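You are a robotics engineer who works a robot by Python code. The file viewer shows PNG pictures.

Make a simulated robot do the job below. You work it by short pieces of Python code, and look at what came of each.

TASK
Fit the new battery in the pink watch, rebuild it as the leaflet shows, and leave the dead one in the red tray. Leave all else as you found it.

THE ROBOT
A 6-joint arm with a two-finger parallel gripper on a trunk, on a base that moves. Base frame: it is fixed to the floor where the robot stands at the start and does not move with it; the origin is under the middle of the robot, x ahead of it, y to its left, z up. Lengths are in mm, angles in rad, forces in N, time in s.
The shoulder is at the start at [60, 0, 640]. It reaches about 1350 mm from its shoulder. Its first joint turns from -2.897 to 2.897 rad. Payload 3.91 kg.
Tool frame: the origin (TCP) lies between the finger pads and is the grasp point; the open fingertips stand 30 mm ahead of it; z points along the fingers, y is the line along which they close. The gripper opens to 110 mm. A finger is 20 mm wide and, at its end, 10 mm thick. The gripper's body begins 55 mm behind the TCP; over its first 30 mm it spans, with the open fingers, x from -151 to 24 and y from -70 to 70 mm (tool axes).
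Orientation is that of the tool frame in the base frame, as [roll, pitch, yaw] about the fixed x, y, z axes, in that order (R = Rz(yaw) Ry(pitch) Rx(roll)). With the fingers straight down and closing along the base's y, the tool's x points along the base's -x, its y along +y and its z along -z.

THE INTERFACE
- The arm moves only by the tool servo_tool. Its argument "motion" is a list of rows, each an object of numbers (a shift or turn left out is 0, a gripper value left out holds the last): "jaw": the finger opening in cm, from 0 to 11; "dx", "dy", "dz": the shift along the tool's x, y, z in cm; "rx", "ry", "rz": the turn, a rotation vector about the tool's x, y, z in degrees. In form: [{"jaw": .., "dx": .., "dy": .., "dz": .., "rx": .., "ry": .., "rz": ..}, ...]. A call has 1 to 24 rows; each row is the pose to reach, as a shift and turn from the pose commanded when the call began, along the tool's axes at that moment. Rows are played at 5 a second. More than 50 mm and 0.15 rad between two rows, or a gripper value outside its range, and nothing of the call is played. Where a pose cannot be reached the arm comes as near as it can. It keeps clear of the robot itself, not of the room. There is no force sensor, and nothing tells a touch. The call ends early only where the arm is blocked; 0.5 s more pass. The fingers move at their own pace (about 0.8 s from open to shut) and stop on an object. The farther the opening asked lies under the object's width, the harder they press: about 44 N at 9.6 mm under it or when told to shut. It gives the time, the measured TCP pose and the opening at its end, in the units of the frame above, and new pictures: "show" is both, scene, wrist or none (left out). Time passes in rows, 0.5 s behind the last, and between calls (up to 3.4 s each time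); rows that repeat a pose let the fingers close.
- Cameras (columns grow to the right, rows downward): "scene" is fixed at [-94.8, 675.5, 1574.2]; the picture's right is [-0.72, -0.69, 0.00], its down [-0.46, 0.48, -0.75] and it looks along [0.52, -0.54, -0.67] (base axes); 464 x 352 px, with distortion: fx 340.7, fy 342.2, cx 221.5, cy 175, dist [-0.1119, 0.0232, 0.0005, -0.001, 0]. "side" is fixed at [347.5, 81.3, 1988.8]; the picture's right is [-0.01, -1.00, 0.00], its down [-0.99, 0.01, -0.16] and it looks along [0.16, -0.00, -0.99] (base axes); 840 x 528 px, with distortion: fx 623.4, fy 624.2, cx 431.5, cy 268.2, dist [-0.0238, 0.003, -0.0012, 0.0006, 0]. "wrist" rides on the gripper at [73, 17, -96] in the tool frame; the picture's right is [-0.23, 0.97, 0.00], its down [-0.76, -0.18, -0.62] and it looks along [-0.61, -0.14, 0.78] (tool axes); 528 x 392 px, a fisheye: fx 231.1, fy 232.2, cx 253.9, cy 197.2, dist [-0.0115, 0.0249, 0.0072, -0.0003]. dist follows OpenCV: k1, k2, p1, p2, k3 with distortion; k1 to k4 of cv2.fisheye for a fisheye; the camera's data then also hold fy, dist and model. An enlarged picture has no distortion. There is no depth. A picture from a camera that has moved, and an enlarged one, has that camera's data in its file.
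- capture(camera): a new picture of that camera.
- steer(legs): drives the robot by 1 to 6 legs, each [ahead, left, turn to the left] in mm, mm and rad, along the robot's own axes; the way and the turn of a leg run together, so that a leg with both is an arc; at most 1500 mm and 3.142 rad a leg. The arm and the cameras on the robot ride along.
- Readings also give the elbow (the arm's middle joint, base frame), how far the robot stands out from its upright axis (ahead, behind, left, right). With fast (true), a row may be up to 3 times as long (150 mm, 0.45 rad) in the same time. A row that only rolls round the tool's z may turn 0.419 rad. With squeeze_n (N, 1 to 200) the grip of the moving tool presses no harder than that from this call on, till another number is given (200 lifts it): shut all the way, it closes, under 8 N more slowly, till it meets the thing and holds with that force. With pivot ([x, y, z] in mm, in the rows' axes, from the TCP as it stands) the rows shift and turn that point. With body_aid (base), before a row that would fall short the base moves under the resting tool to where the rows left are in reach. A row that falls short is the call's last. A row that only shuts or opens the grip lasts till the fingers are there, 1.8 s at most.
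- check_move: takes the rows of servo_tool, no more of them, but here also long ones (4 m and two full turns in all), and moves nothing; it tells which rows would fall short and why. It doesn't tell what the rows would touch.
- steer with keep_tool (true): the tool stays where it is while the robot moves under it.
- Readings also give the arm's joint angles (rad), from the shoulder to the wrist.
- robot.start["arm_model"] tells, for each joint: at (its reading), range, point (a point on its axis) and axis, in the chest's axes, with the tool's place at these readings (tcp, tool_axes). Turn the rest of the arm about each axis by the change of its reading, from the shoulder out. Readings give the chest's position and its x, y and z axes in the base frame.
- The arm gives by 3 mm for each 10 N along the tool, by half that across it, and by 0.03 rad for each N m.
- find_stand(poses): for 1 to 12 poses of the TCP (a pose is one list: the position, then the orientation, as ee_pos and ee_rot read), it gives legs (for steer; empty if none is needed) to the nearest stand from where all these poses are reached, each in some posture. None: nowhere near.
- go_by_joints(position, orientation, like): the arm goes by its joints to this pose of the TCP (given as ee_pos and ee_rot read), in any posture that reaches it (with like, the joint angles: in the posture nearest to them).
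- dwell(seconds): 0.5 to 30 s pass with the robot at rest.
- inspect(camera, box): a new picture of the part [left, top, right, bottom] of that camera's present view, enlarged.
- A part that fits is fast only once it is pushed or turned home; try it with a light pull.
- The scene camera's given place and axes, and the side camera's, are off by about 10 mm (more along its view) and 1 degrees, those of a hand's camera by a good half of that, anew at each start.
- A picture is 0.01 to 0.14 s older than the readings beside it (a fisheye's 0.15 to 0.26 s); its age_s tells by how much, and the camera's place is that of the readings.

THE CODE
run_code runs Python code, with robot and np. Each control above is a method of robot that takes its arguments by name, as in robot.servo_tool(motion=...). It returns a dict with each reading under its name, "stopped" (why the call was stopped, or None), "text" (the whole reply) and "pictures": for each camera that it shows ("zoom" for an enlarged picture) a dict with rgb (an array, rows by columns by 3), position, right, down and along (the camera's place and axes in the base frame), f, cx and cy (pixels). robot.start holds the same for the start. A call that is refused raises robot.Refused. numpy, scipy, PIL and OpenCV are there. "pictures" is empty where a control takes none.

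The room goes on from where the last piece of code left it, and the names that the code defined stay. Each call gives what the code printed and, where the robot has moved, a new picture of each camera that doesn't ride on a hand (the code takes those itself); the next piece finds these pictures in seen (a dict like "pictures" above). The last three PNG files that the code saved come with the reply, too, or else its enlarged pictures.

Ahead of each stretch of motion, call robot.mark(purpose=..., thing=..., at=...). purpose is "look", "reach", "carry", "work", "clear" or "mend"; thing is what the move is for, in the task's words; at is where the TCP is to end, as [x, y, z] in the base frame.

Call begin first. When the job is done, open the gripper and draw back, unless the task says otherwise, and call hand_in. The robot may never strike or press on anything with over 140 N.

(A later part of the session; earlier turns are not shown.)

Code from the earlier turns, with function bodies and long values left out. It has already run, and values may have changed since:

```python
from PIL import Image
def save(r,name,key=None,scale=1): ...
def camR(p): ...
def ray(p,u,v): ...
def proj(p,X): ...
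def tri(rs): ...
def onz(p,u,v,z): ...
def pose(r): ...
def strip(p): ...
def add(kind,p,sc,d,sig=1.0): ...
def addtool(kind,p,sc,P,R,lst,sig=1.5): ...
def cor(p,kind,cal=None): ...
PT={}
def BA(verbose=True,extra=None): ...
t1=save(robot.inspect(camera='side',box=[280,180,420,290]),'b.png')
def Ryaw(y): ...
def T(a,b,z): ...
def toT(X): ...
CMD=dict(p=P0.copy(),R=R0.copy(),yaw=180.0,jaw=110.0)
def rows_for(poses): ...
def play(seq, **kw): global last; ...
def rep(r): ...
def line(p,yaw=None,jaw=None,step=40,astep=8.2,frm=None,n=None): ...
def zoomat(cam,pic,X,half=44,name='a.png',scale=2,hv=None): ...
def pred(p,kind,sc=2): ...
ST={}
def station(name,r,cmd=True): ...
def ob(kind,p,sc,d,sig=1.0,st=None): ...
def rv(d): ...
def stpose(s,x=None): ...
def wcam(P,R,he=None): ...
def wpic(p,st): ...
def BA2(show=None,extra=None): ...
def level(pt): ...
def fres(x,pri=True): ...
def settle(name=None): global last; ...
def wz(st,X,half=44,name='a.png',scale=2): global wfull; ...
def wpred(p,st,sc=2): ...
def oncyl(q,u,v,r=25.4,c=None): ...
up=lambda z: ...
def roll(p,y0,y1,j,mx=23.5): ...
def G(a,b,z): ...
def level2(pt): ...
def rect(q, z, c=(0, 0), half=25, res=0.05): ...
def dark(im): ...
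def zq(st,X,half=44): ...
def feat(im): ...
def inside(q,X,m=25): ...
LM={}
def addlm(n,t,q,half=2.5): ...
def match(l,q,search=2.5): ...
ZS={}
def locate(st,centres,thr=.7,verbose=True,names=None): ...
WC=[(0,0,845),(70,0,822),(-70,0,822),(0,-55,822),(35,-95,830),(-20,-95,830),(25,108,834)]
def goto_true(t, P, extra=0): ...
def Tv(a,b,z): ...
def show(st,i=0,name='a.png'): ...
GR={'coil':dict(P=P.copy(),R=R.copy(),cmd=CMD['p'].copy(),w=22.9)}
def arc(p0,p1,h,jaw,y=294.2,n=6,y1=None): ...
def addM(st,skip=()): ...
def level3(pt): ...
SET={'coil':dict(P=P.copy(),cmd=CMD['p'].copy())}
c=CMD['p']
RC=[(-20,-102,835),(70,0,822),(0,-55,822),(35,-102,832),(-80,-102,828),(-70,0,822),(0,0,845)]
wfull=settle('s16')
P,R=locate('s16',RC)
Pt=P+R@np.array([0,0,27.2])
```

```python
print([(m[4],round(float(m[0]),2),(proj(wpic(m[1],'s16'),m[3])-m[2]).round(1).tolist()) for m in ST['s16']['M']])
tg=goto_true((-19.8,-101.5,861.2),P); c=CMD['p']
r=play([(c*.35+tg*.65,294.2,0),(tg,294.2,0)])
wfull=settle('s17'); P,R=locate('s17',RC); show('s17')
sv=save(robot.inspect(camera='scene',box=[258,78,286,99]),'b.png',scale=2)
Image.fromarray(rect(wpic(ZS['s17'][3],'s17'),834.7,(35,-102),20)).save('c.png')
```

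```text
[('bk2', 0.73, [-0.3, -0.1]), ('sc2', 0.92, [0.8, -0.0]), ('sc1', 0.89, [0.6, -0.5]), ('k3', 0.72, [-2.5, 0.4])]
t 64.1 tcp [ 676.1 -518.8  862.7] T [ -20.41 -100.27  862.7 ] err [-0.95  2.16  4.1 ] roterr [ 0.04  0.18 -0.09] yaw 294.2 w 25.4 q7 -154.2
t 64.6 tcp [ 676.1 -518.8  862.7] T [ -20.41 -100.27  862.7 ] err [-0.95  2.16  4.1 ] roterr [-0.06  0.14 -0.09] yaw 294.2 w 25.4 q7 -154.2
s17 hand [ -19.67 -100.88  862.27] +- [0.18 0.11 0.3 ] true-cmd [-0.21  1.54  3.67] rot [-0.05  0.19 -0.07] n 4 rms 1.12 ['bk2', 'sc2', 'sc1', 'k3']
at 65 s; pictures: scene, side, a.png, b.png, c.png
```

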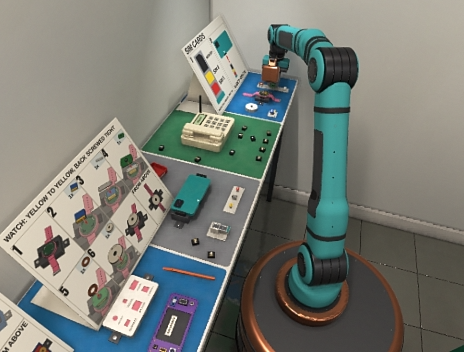

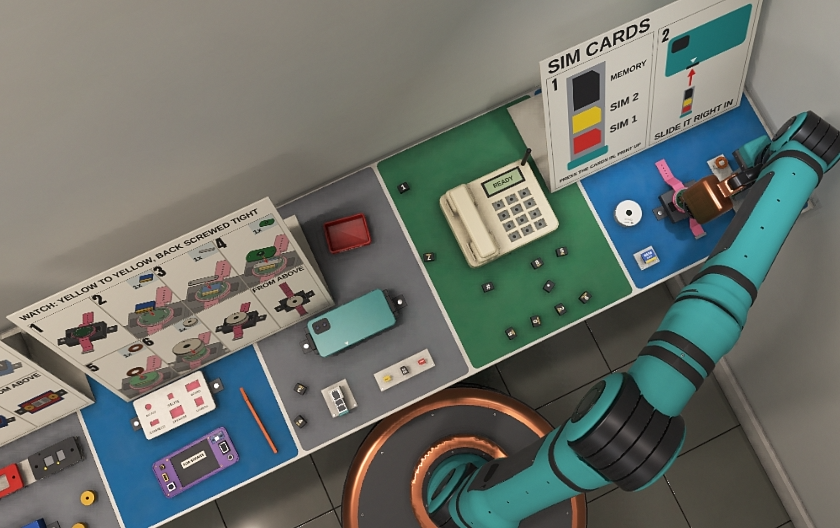

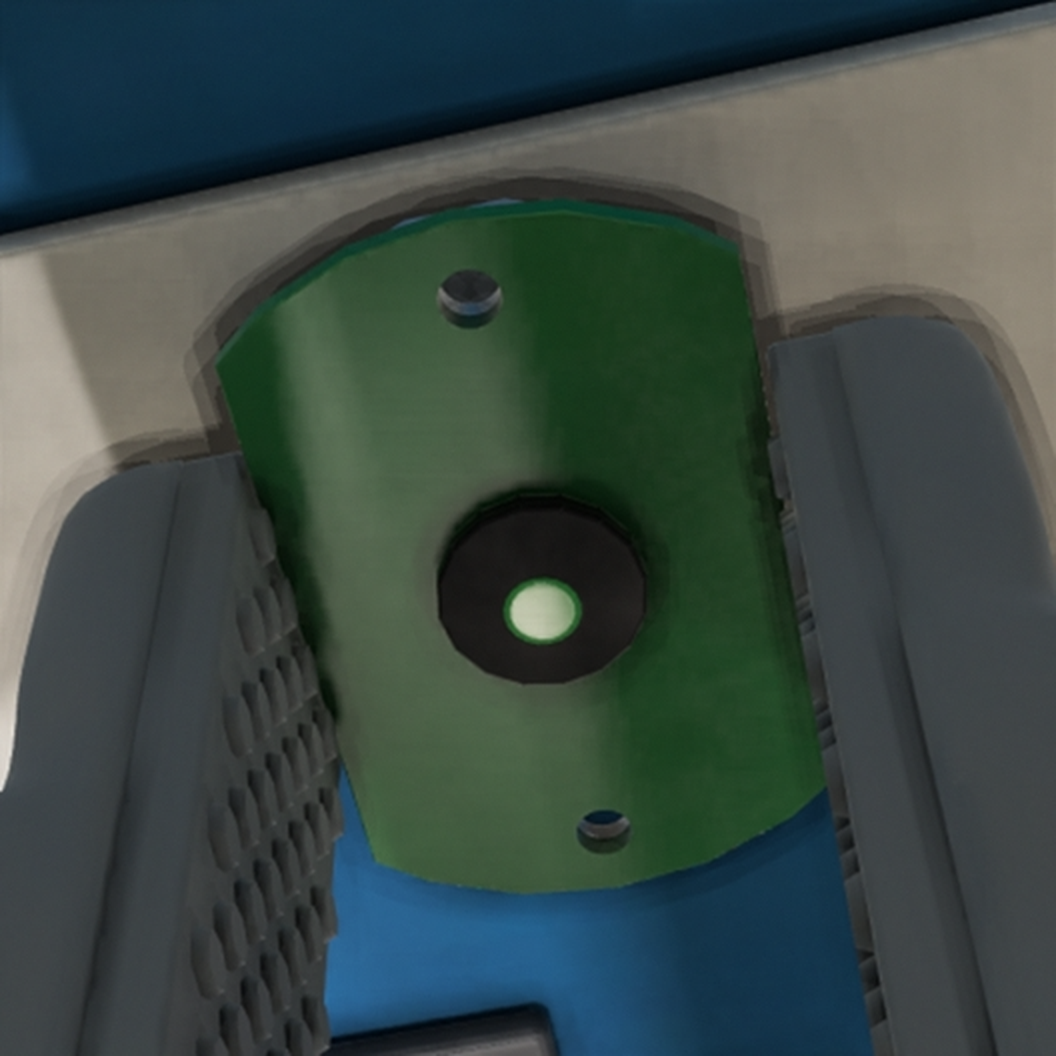

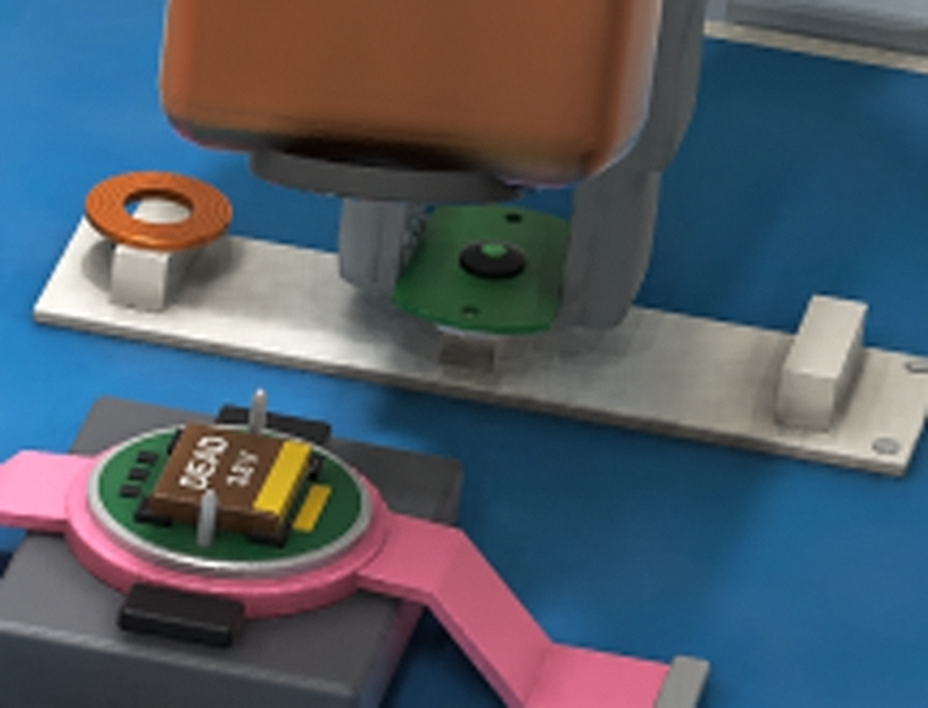

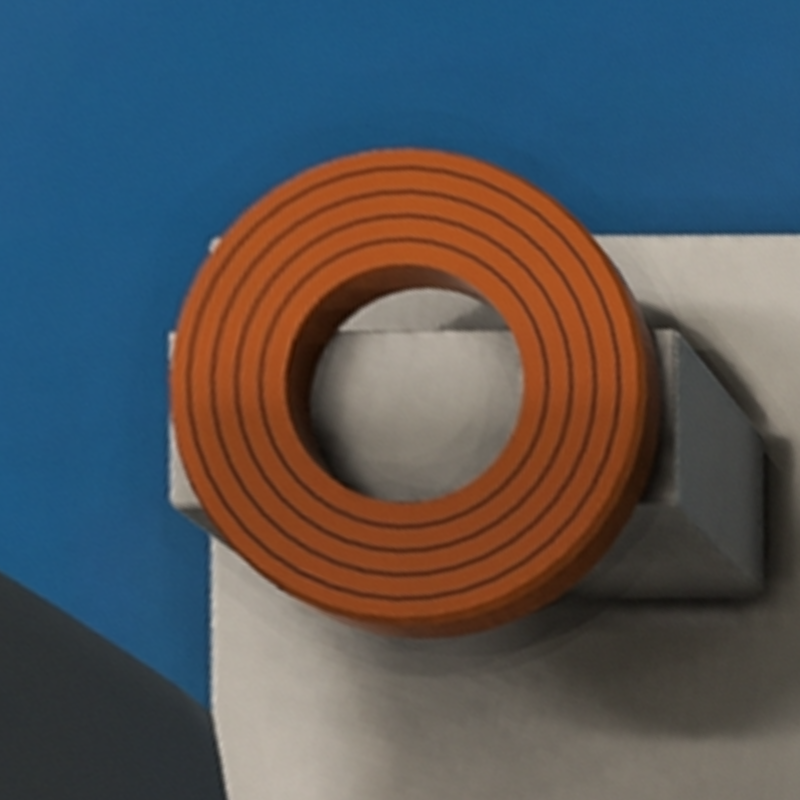

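```python
SET['board']=dict(P=P.copy(),cmd=CMD['p'].copy())
robot.mark(purpose='clear',thing='board and bracket',at=T(-20,-101,876).tolist())
c=CMD['p']+up(.6); r=play([(c,294.2,0),(c,294.2,35)])
robot.mark(purpose='reach',thing='dead battery',at=T(0,0,876).tolist())
OFF=Tv(-.7,1.3,2.4)
r=play([(c+up(4),294.2,35),(c+up(14),294.2,35)]+arc(c+up(14),G(0,0,889),12,35,n=6)+[(G(0,0,883),294.2,29)])
wfull=settle('s18'); P,R=locate('s18',WC); show('s18'); 
Image.fromarray(rect(wpic(ZS['s18'][0],'s18'),847.6)).save('b.png')
sv=save(robot.inspect(camera='scene',box=[250,78,290,108]),'c.png',scale=2)
```

```text
t 65.1 tcp [ 677.  -520.   861.1] T [ -20.08 -101.73  861.1 ] err [-0.62  0.69  1.9 ] roterr [ 0.04  0.18 -0.09] yaw 294.2 w 35.4 q7 -154.2
t 67.4 tcp [ 653.6 -417.9  883.3] T [  0.43   0.99 883.3 ] err [-0.27  2.29  2.7 ] roterr [-0.11  0.24 -0.09] yaw 294.2 w 29.0 q7 -149.2
t 67.9 tcp [ 653.7 -418.   883.3] T [  0.48   0.86 883.3 ] err [-0.22  2.16  2.7 ] roterr [-0.11  0.24 -0.09] yaw 294.2 w 29.0 q7 -149.2
s18 hand [ -0.47   0.37 883.25] +- [0.07 0.08 0.07] true-cmd [-1.17  1.67  2.65] rot [ 0.01  0.23 -0.15] n 13 rms 0.25 ['h0', 'h1', 'h2', 'h3', 'h4', 'sE', 'bk1', 'bk2', 'tab1', 'tab2', 'bolt', 'ymR', 'ymL']
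at 68 s; pictures: scene, side, a.png, b.png, c.png
```

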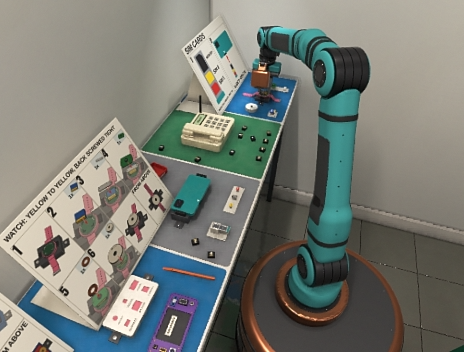

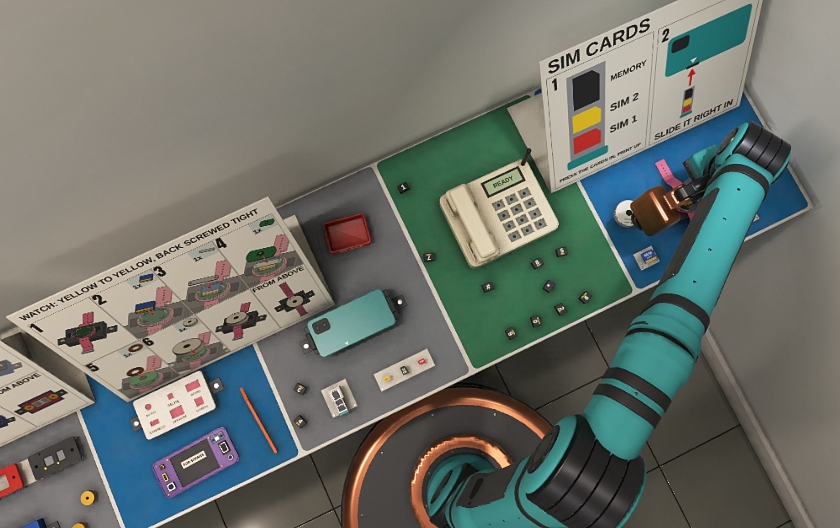

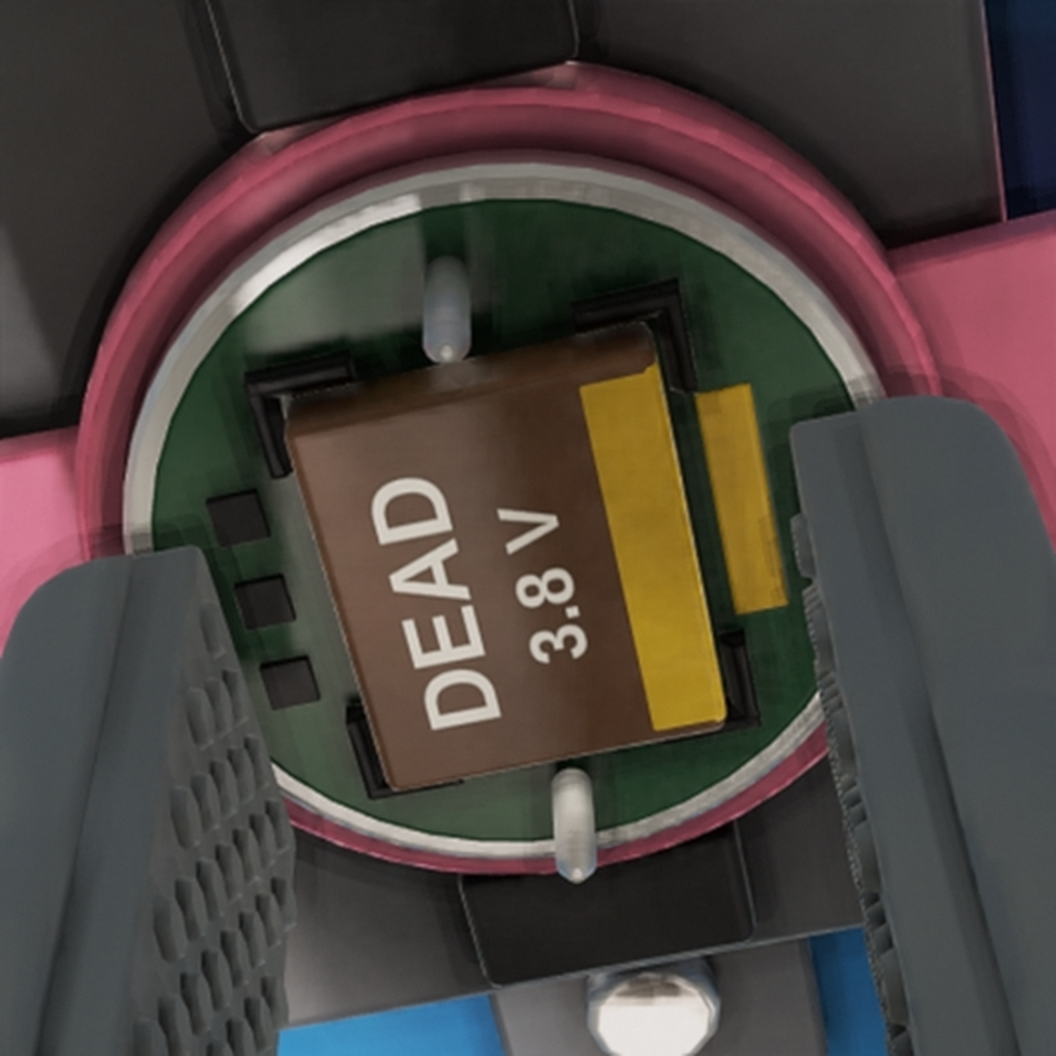

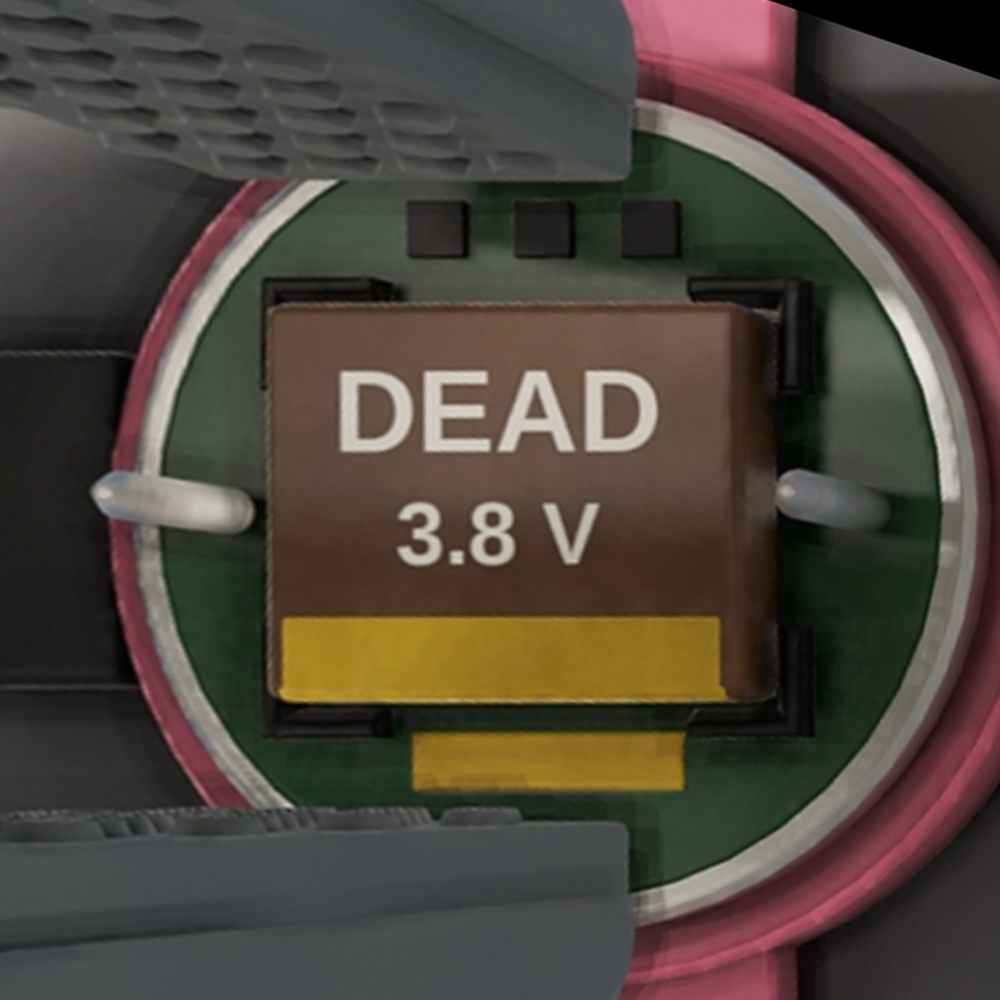

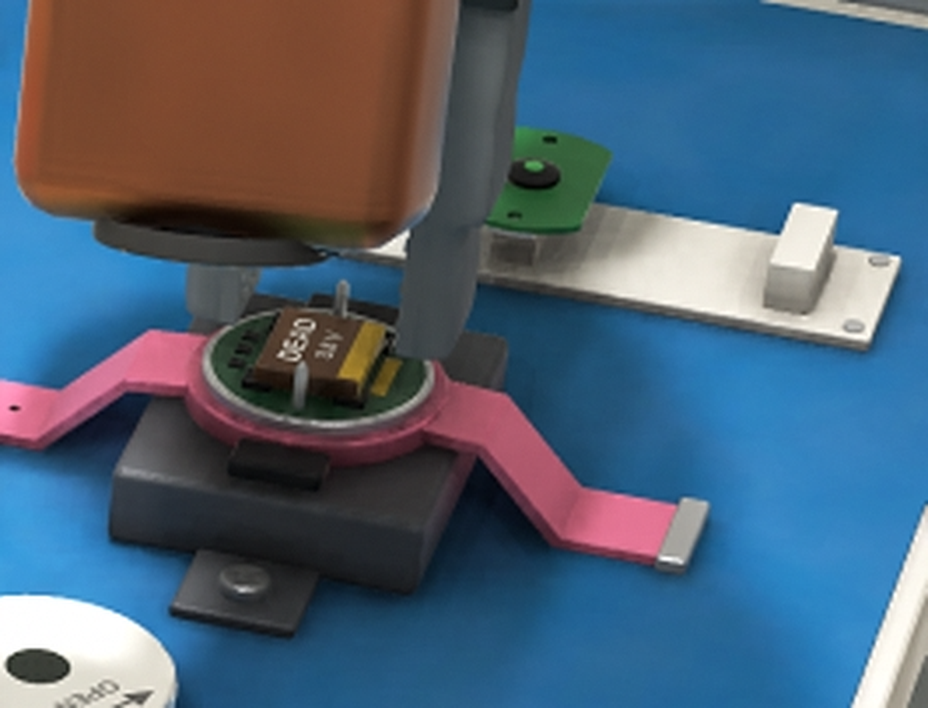

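```python
q=wpic(ZS['s18'][0],'s18')
addlm('ymR2',(-11.6,-7,843.07),q,1.0); del LM['ymR2']
for n in('k2','k2b','k3'): LM.pop(n,None)
DEADREF=rect(q,847.6,half=15)
tg=goto_true((-.15,-.05,875.5),P); c=CMD['p']
r=play([(c*.4+tg*.6,294.2,29),(tg,294.2,29)])
wfull=settle('s19'); P,R=locate('s19',WC); show('s19')
```

```text
t 68.8 tcp [ 655.4 -418.6  875.1] T [  1.79  -0.39 875.1 ] err [0.77 1.34 2.25] roterr [-0.11  0.24 -0.09] yaw 294.2 w 29.0 q7 -149.2
t 69.3 tcp [ 655.3 -418.6  875.1] T [  1.7   -0.34 875.1 ] err [0.68 1.38 2.25] roterr [-0.11  0.24 -0.09] yaw 294.2 w 29.0 q7 -149.2
s19 hand [  0.75   0.24 875.  ] +- [0.08 0.08 0.07] true-cmd [-0.27  1.96  2.15] rot [-0.01  0.23 -0.15] n 11 rms 0.12 ['h0', 'h1', 'h2', 'h3', 'h4', 'sE', 'bk1', 'bk2', 'tab1', 'tab2', 'bolt']
at 69 s; pictures: scene, side, a.png
```

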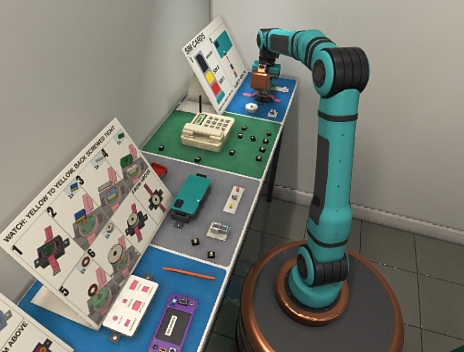

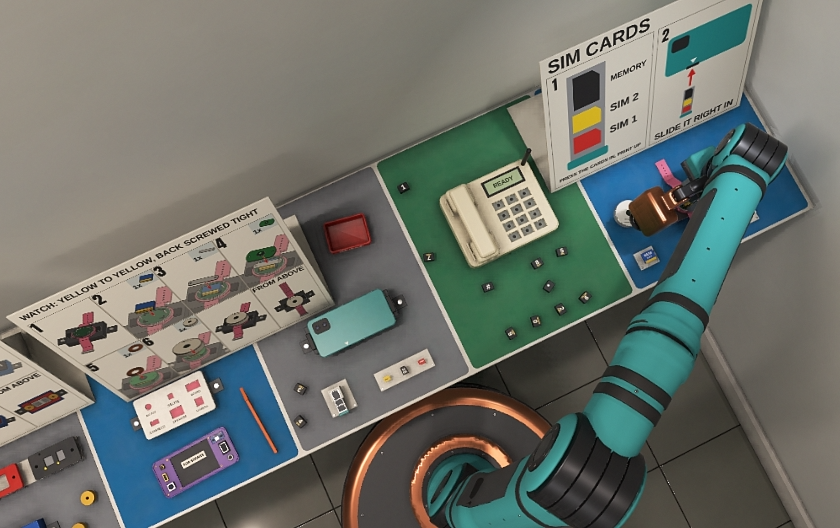

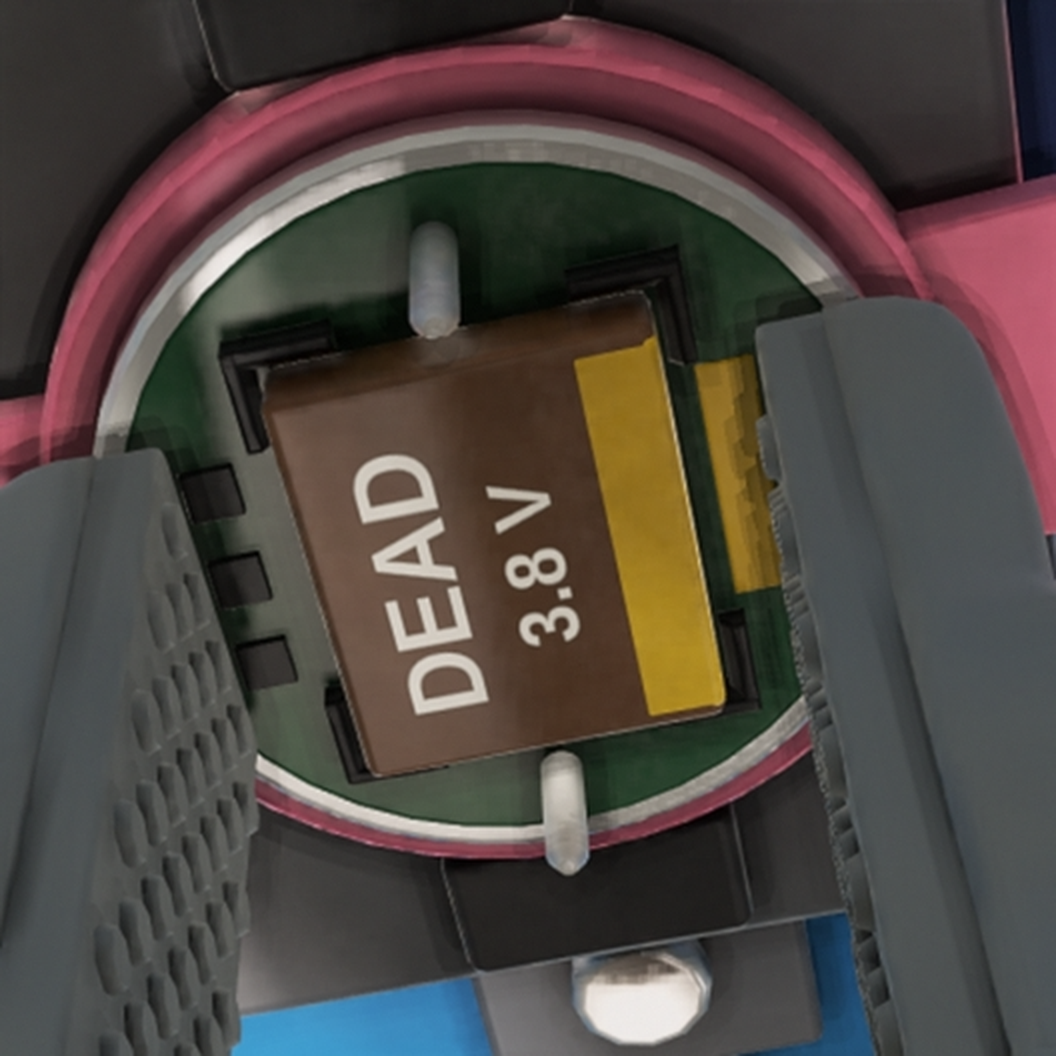

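```python
OFF=Tv(-.55,1.6,2.25)
c=G(-.15,-.05,875.55); print(toT(c)-toT(CMD['p']))
r=play([(c,294.2,25),(c,294.2,0)],squeeze_n=15)
wfull=settle('s20'); P,R=locate('s20',WC); show('s20')
Image.fromarray(rect(wpic(ZS['s20'][0],'s20'),847.6)).save('b.png')
```

```text
[-0.62  0.07  0.45]
t 70.4 tcp [ 653.2 -418.8  876.2] T [ -0.3    0.33 876.2 ] err [-0.7   1.98  2.9 ] roterr [-0.24  0.12 -0.15] yaw 294.2 w 19.3 q7 -149.2
t 70.9 tcp [ 653.2 -418.8  876.2] T [ -0.3    0.33 876.2 ] err [-0.7   1.98  2.9 ] roterr [-0.35  0.07 -0.15] yaw 294.2 w 19.3 q7 -149.2
s20 hand [ -0.25   0.62 875.84] +- [0.08 0.08 0.07] true-cmd [-0.65  2.27  2.54] rot [-0.28  0.14 -0.11] n 11 rms 0.17 ['h0', 'h1', 'h2', 'h3', 'h4', 'sE', 'bk1', 'bk2', 'tab1', 'tab2', 'bolt']
at 71 s; pictures: scene, side, a.png, b.png
```

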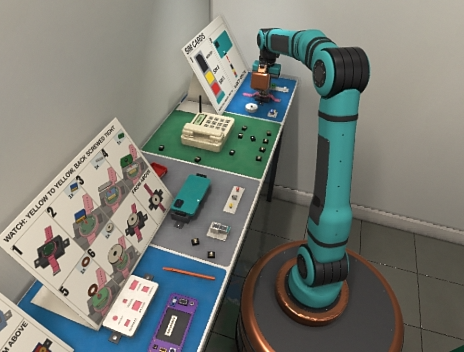

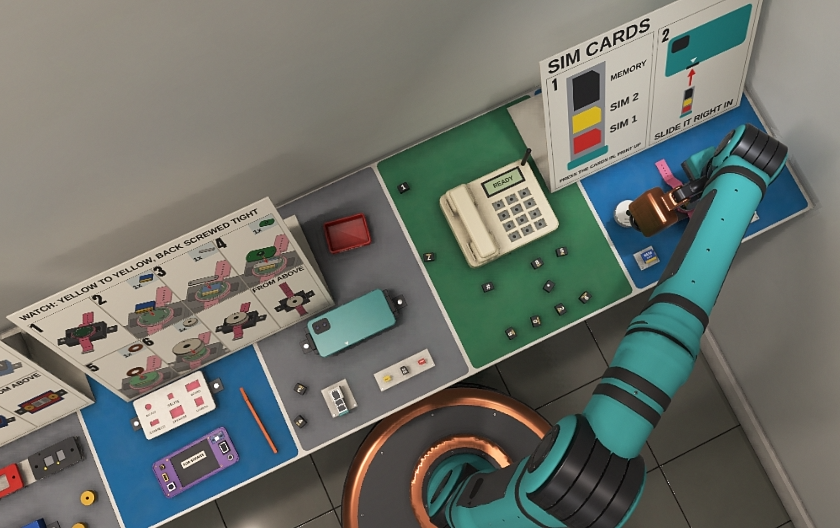

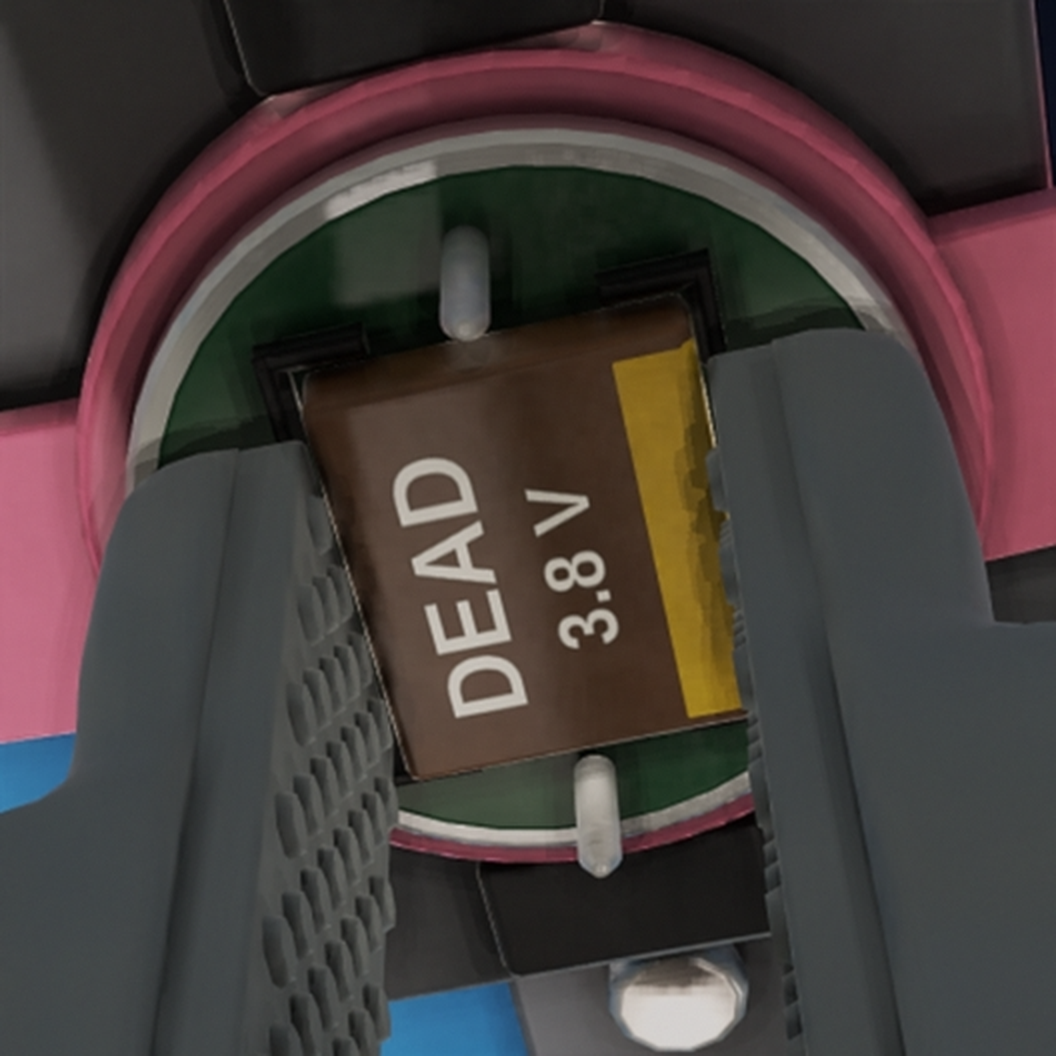

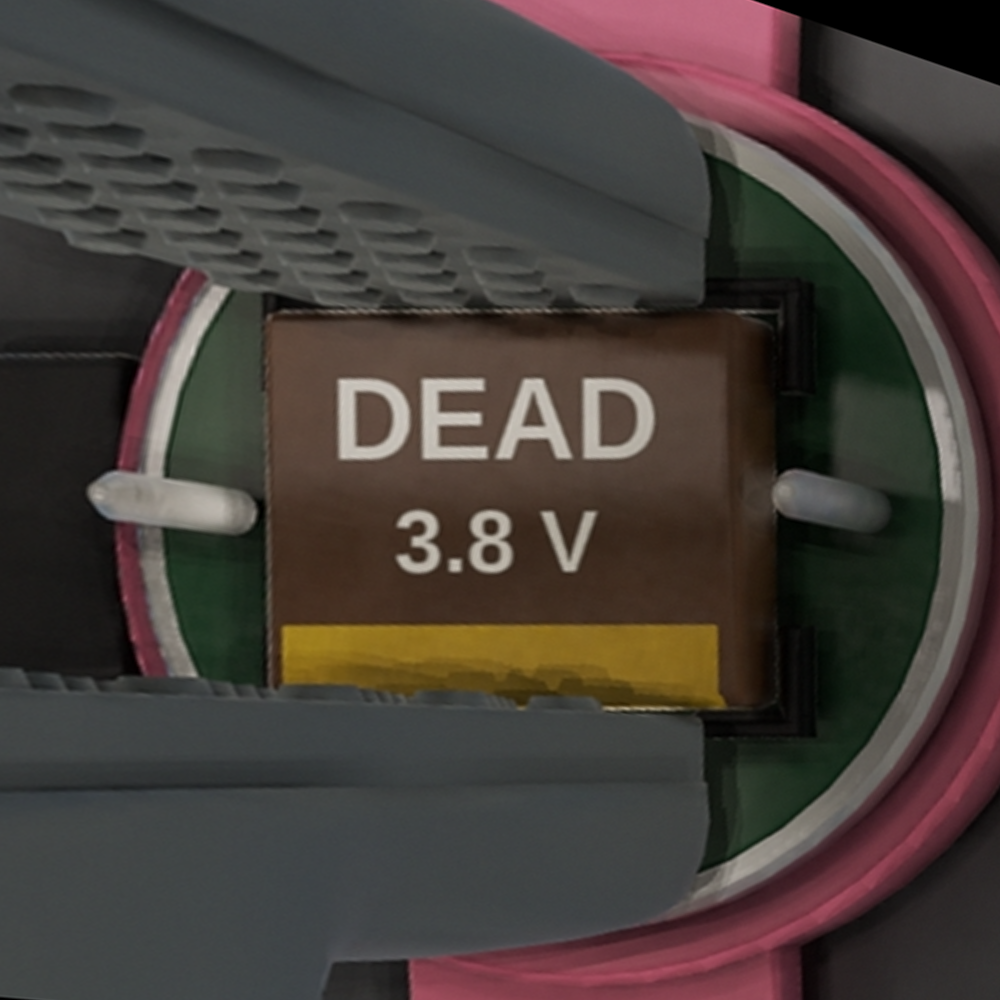

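```python
GR['dead']=dict(P=P.copy(),R=R.copy(),cmd=CMD['p'].copy(),w=19.3)
S_=lambda p: cor(p,'side'); C_=lambda p: cor(p,'scene')
for n in('trayFR','trayNR','wTR','ant','simTL','key1','key7'): print(n,toT(PT[n]))
zr=(PT['trayFR'][2]+PT['trayNR'][2])/2
TC=[toT(onz(S_(t1),*uv,zr)) for uv in [(291,208),(486,157),(523,300),(327,351)]]; print(np.array(TC),np.mean(TC,0))
print('rear edge',[toT(onz(S_(t1),*uv,820)) for uv in [(75,133),(360,3)]])
print('stand corner',toT(onz(S_(t1),159,166,821)),toT(onz(S_(t1),318,524,821)))
t3=save(robot.inspect(camera='side',box=[230,140,470,370]),'a.png')
t4=save(robot.inspect(camera='scene',box=[85,100,245,250]),'b.png',scale=2)
```

```text
trayFR [238.96 568.63 838.48]
trayNR [183.3  578.66 841.17]
wTR [ 256.58  687.14 1085.88]
ant [194.62 251.93 926.94]
simTL [ 275.73  221.71 1086.2 ]
key1 [255.78 476.5  831.1 ]
key7 [112.15 490.25 830.92]
[[254.28 644.47 839.82]
 [240.11 566.19 839.82]
 [181.17 576.93 839.82]
 [195.56 654.92 839.82]] [217.78 610.63 839.82]
rear edge [array([325.82, 711.96, 820.  ]), array([326.24, 585.75, 820.  ])]
stand corner [298.38 686.65 821.  ] [137.97 687.61 821.  ]
at 71 s; pictures: a.png, b.png
```

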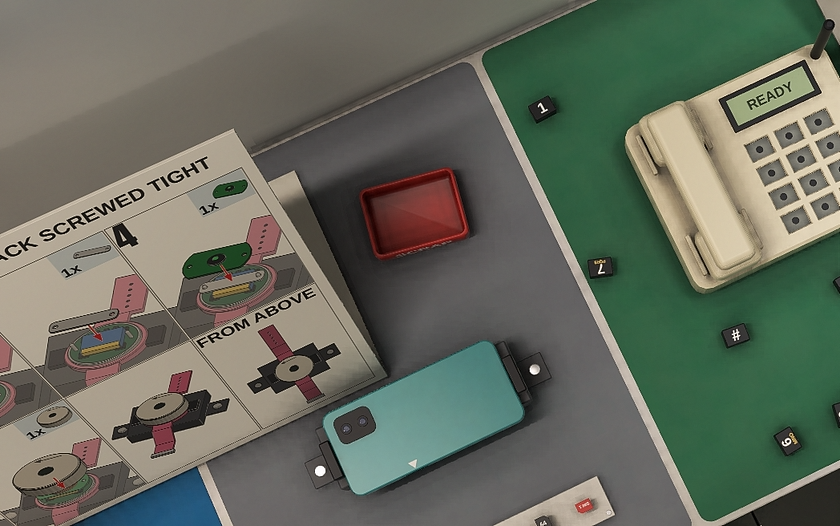

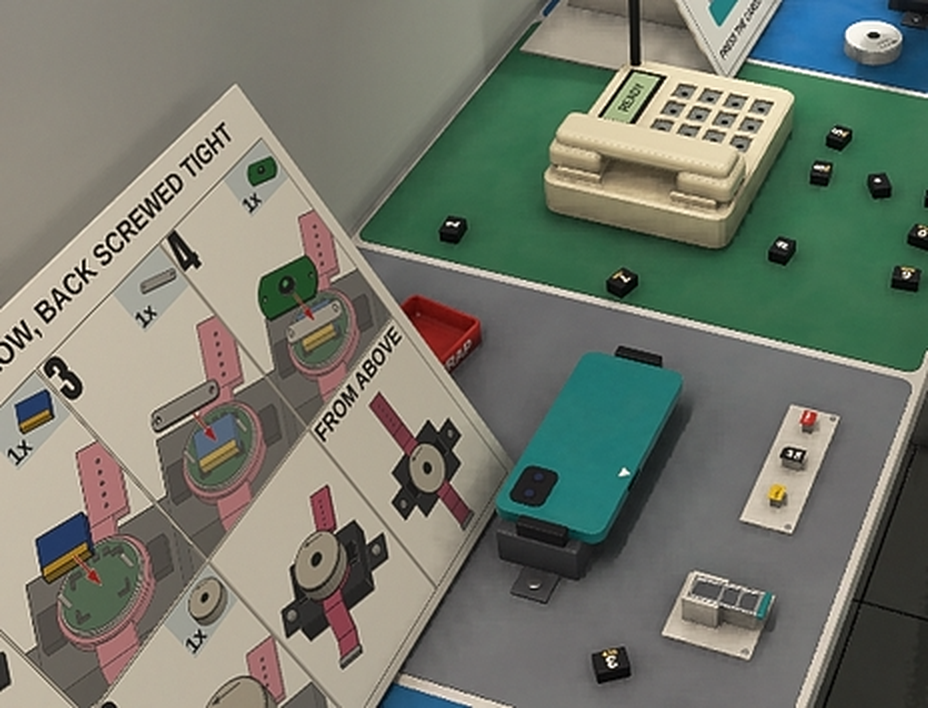

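```python
from scipy.interpolate import PchipInterpolator
def spline(wps,jaw,vmax=44,amax=8.2,ramp=3):
    # wps: list of (p,yaw); rows along a smooth curve, easing in and out
    W=np.array([np.r_[p,y] for p,y in wps]); d=np.maximum(np.linalg.norm(np.diff(W[:,:3],axis=0),axis=1),1e-3); s=np.r_[0,np.cumsum(d)]
    f=PchipInterpolator(s,W); u=np.linspace(0,s[-1],2000); Y=f(u)
    cost=np.r_[0,np.cumsum(np.maximum(np.linalg.norm(np.diff(Y[:,:3],axis=0),axis=1)/vmax,np.abs(np.diff(Y[:,3]))/amax))]
    n=1
    while True:
        w=np.minimum(1,np.minimum(np.arange(1,n+1),np.arange(n,0,-1))/ramp)
        if w.sum()>=cost[-1]: break
        n+=1
    Y=f(np.interp(np.cumsum(w)/w.sum()*cost[-1],cost,u))
    return [(y[:3],y[3],jaw) for y in Y]
c=CMD['p']
lift=[(c+up(1.5),294.2,0),(c+up(5),294.2,0),(c+up(13),294.2,0)]
path=spline([(c+up(13),294.2),(G(0,12,905),294.2),(G(0,70,928),298),(G(8,210,955),318),(G(40,380,962),345),(G(115,515,955),362),(G(195,588,925),362),(G(214,600,890),362)],0)
seq=lift+path; print(len(seq))
for p,y,j in seq: print(toT(p+OFF).round(0),round(y),end=' | ')
print(robot.check_move(motion=rows_for([(p,Ryaw(y),j) for p,y,j in seq[:24]]))['text'])
```

```text
22
[ -0.  -0. 877.] 294 | [ -0.  -0. 881.] 294 | [ -0.  -0. 889.] 294 | [ -0.   7. 900.] 294 | [ -0.  31. 915.] 295 | [  0.  70. 928.] 298 | [  1. 111. 939.] 303 | [  3. 152. 947.] 309 | [  6. 193. 953.] 315 | [ 11. 234. 957.] 322 | [ 15. 276. 959.] 328 | [ 21. 317. 961.] 335 | [ 31. 358. 962.] 342 | [ 48. 396. 962.] 347 | [ 67. 434. 961.] 353 | [ 87. 470. 959.] 359 | [109. 505. 956.] 362 | [134. 538. 951.] 362 | [165. 565. 942.] 362 | [195. 588. 925.] 362 | [209. 597. 903.] 362 | [214. 600. 890.] 362 | every row is in reach
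at 71 s; pictures: scene, side
```

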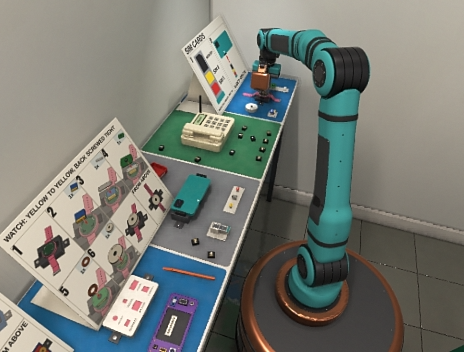

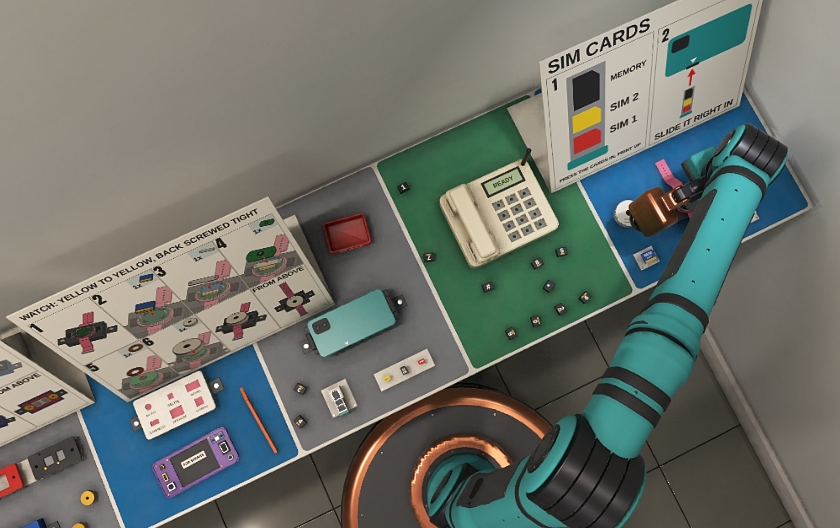

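```python
robot.mark(purpose='carry',thing='dead battery',at=T(214,600,856).tolist())
r=play(lift)
assert 18.5<r['grip_width']<20.5 and r['ee_pos'][2]>885
path=spline([(c+up(13),294.2),(G(0,12,905),294.2),(G(0,70,928),298),(G(8,210,955),318),(G(40,380,962),345),(G(115,515,955),362),(G(188,583,928),362),(G(208,596,900),362)],0)
r=play(path); wfull=settle('s21')
Image.fromarray(wfull['rgb']).resize((1056,784),Image.LANCZOS).save('a.png')
j1=wz('s21',T(216,608,835),half=85,name='b.png')
j2=save(robot.inspect(camera='side',box=[640,160,780,248]),'c.png')
```

```text
t 72.0 tcp [ 652.6 -419.6  889.3] T [ -1.18  -0.15 889.3 ] err [-1.58  1.5   3.  ] roterr [-0.35  0.07 -0.15] yaw 294.2 w 19.3 q7 -149.2
t 76.7 tcp [597.  208.2 898.8] T [205.46 595.27 898.8 ] err [-3.09  0.87  1.05] roterr [-0.1   0.17  0.06] yaw 362.0 w 19.3 q7 -160.9
t 77.2 tcp [597.  208.1 898.9] T [205.42 595.18 898.9 ] err [-3.13  0.78  1.15] roterr [-0.1   0.17  0.06] yaw 362.0 w 19.3 q7 -160.9
at 77 s; pictures: scene, side, a.png, b.png, c.png
```

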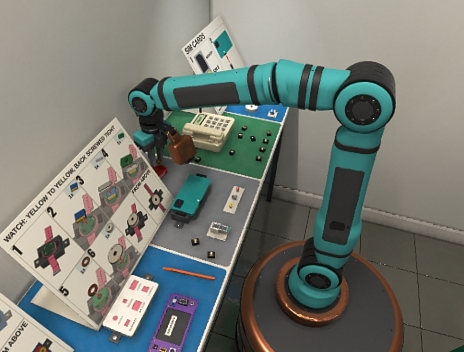

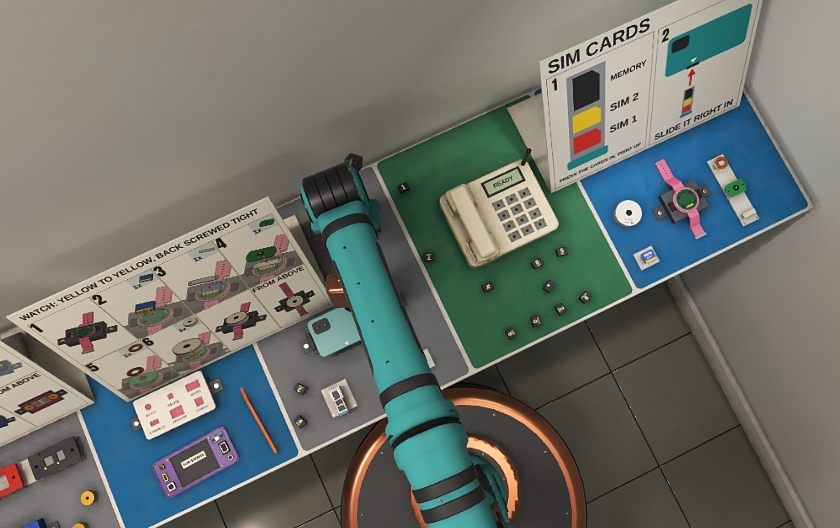

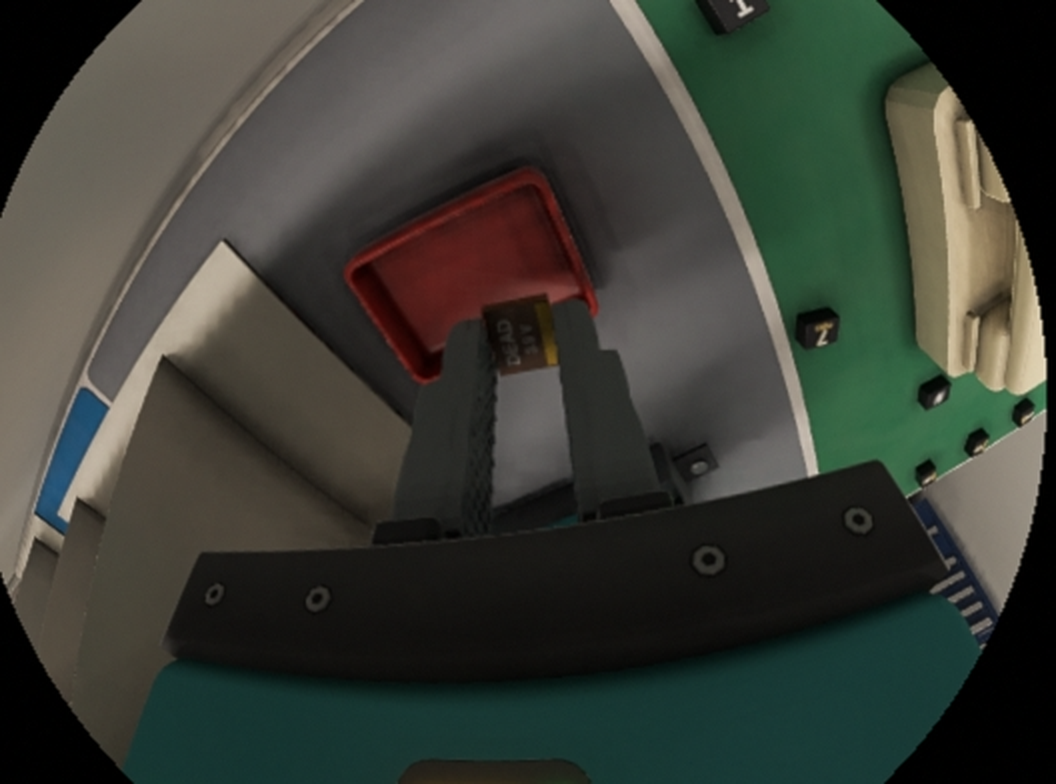

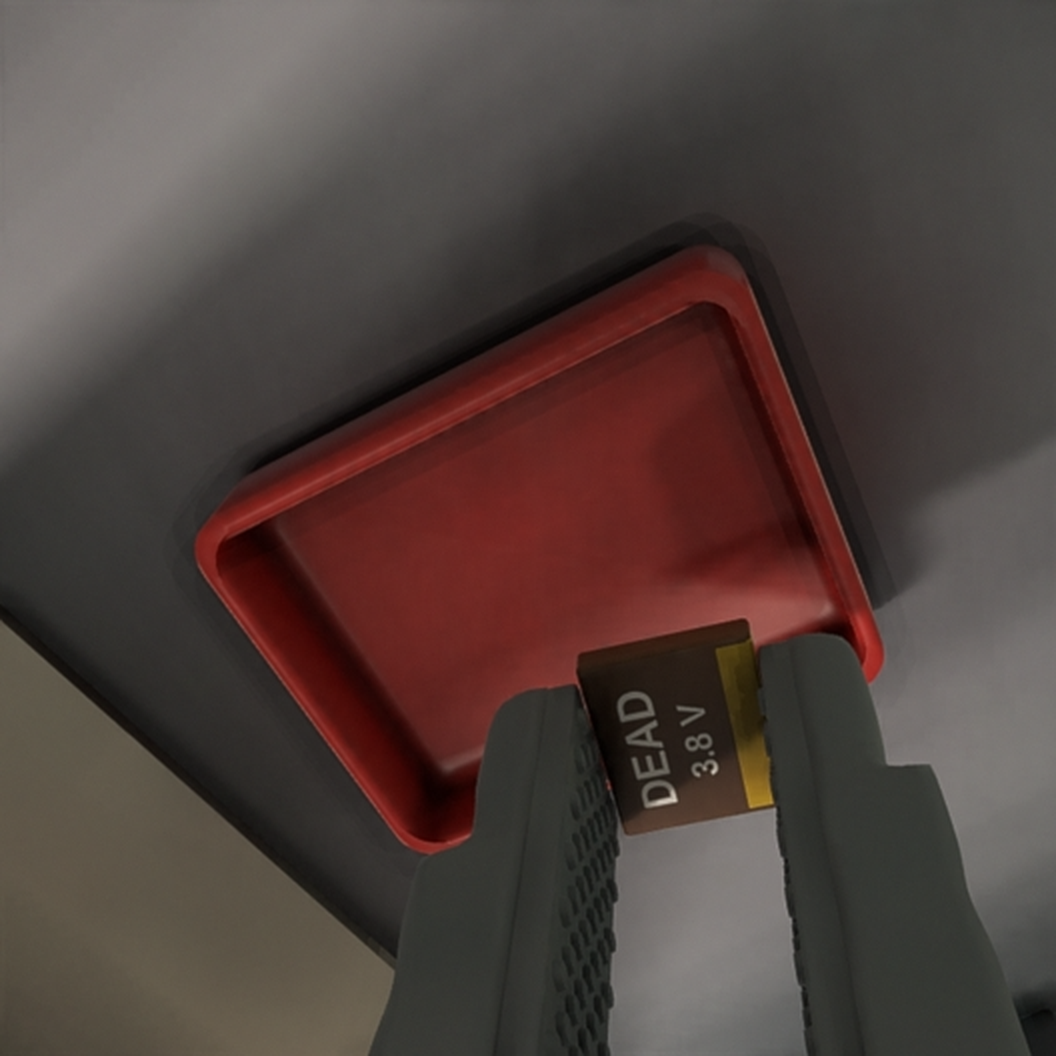

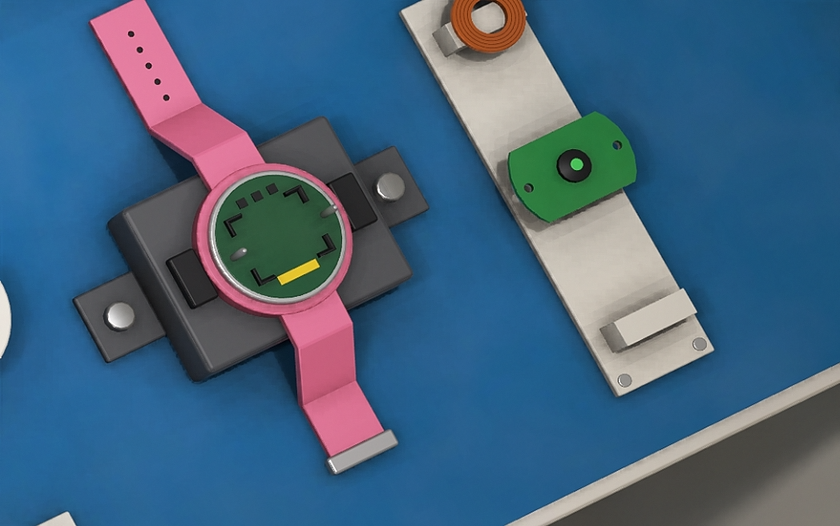

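```python
q=wpic(j1,'s21'); wq=wpic(wfull,'s21')
for z in(836,838,840):
    cs=np.array([toT(onz(q,u/2,v/2,z)) for u,v in[(190,540),(742,270),(890,670),(418,862)]]); print(z,cs[:,:2].round(1).tolist(),cs.mean(0),np.linalg.norm(cs[0]-cs[1]),np.linalg.norm(cs[1]-cs[2]))
print('stand',toT(onz(wq,223/2,241/2,821)),toT(onz(q,0,607/2,821)),toT(onz(q,392/2,965/2,821)))
print('rear edge',toT(onz(wq,250/2,95/2,820.3)),toT(onz(wq,130/2,275/2,820.3)))
print('floor corner',toT(onz(q,440/2,775/2,822.5)),toT(onz(q,838/2,612/2,822.5)))
Image.fromarray(rect(q,838,(216,608),60,.12)).save('a.png')
```

```text
836 [[251.6, 643.1], [237.0, 564.9], [180.5, 575.2], [193.2, 654.5]] [215.58 609.4  836.  ] 79.53581150576782 57.36009329971502
838 [[251.8, 641.9], [237.4, 564.8], [181.7, 574.9], [194.2, 653.2]] [216.26 608.7  838.  ] 78.49375094009609 56.60857407662215
840 [[252.0, 640.8], [237.8, 564.6], [182.8, 574.7], [195.1, 651.9]] [216.94 608.   840.  ] 77.45169037442456 55.85705485352918
stand [296.14 685.32 821.  ] [259.46 683.76 821.  ] [170.04 684.97 821.  ]
rear edge [327.91 631.32 820.3 ] [325.31 743.2  820.3 ]
floor corner [198.3  647.81 822.5 ] [186.12 578.72 822.5 ]
at 77 s; pictures: a.png
```

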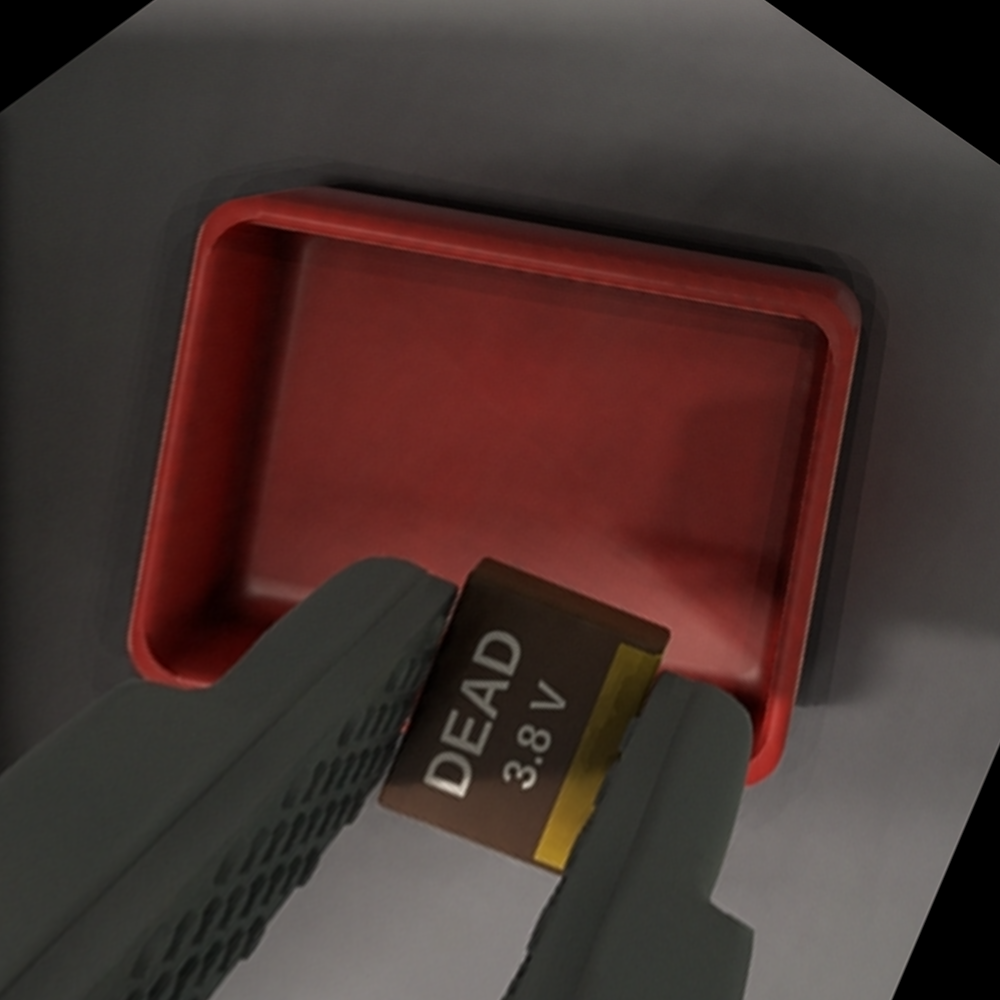

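```python
OFT=Tv(-2.8,1.0,1.4)
GT=lambda a,b,z: T(a,b,z)-OFT
r=play([(GT(211,599,892),362,0),(GT(215,603,878),362,0),(GT(215.3,603,864),362,0),(GT(215.3,603,857.5),362,0),(GT(215.3,603,854.8),362,0)])
wfull=settle('s22'); j3=wz('s22',T(216,606,828),half=85,name='a.png')
```

```text
t 78.4 tcp [603.8 221.3 857.1] T [217.03 604.43 857.1 ] err [-1.07  2.43  3.7 ] roterr [-0.1   0.17  0.06] yaw 362 w 19.3 q7 -160.1
t 78.9 tcp [603.7 221.2 857.1] T [216.9  604.38 857.1 ] err [-1.2   2.38  3.7 ] roterr [-0.1   0.17  0.06] yaw 362 w 19.3 q7 -160.1
at 79 s; pictures: scene, side, a.png
```

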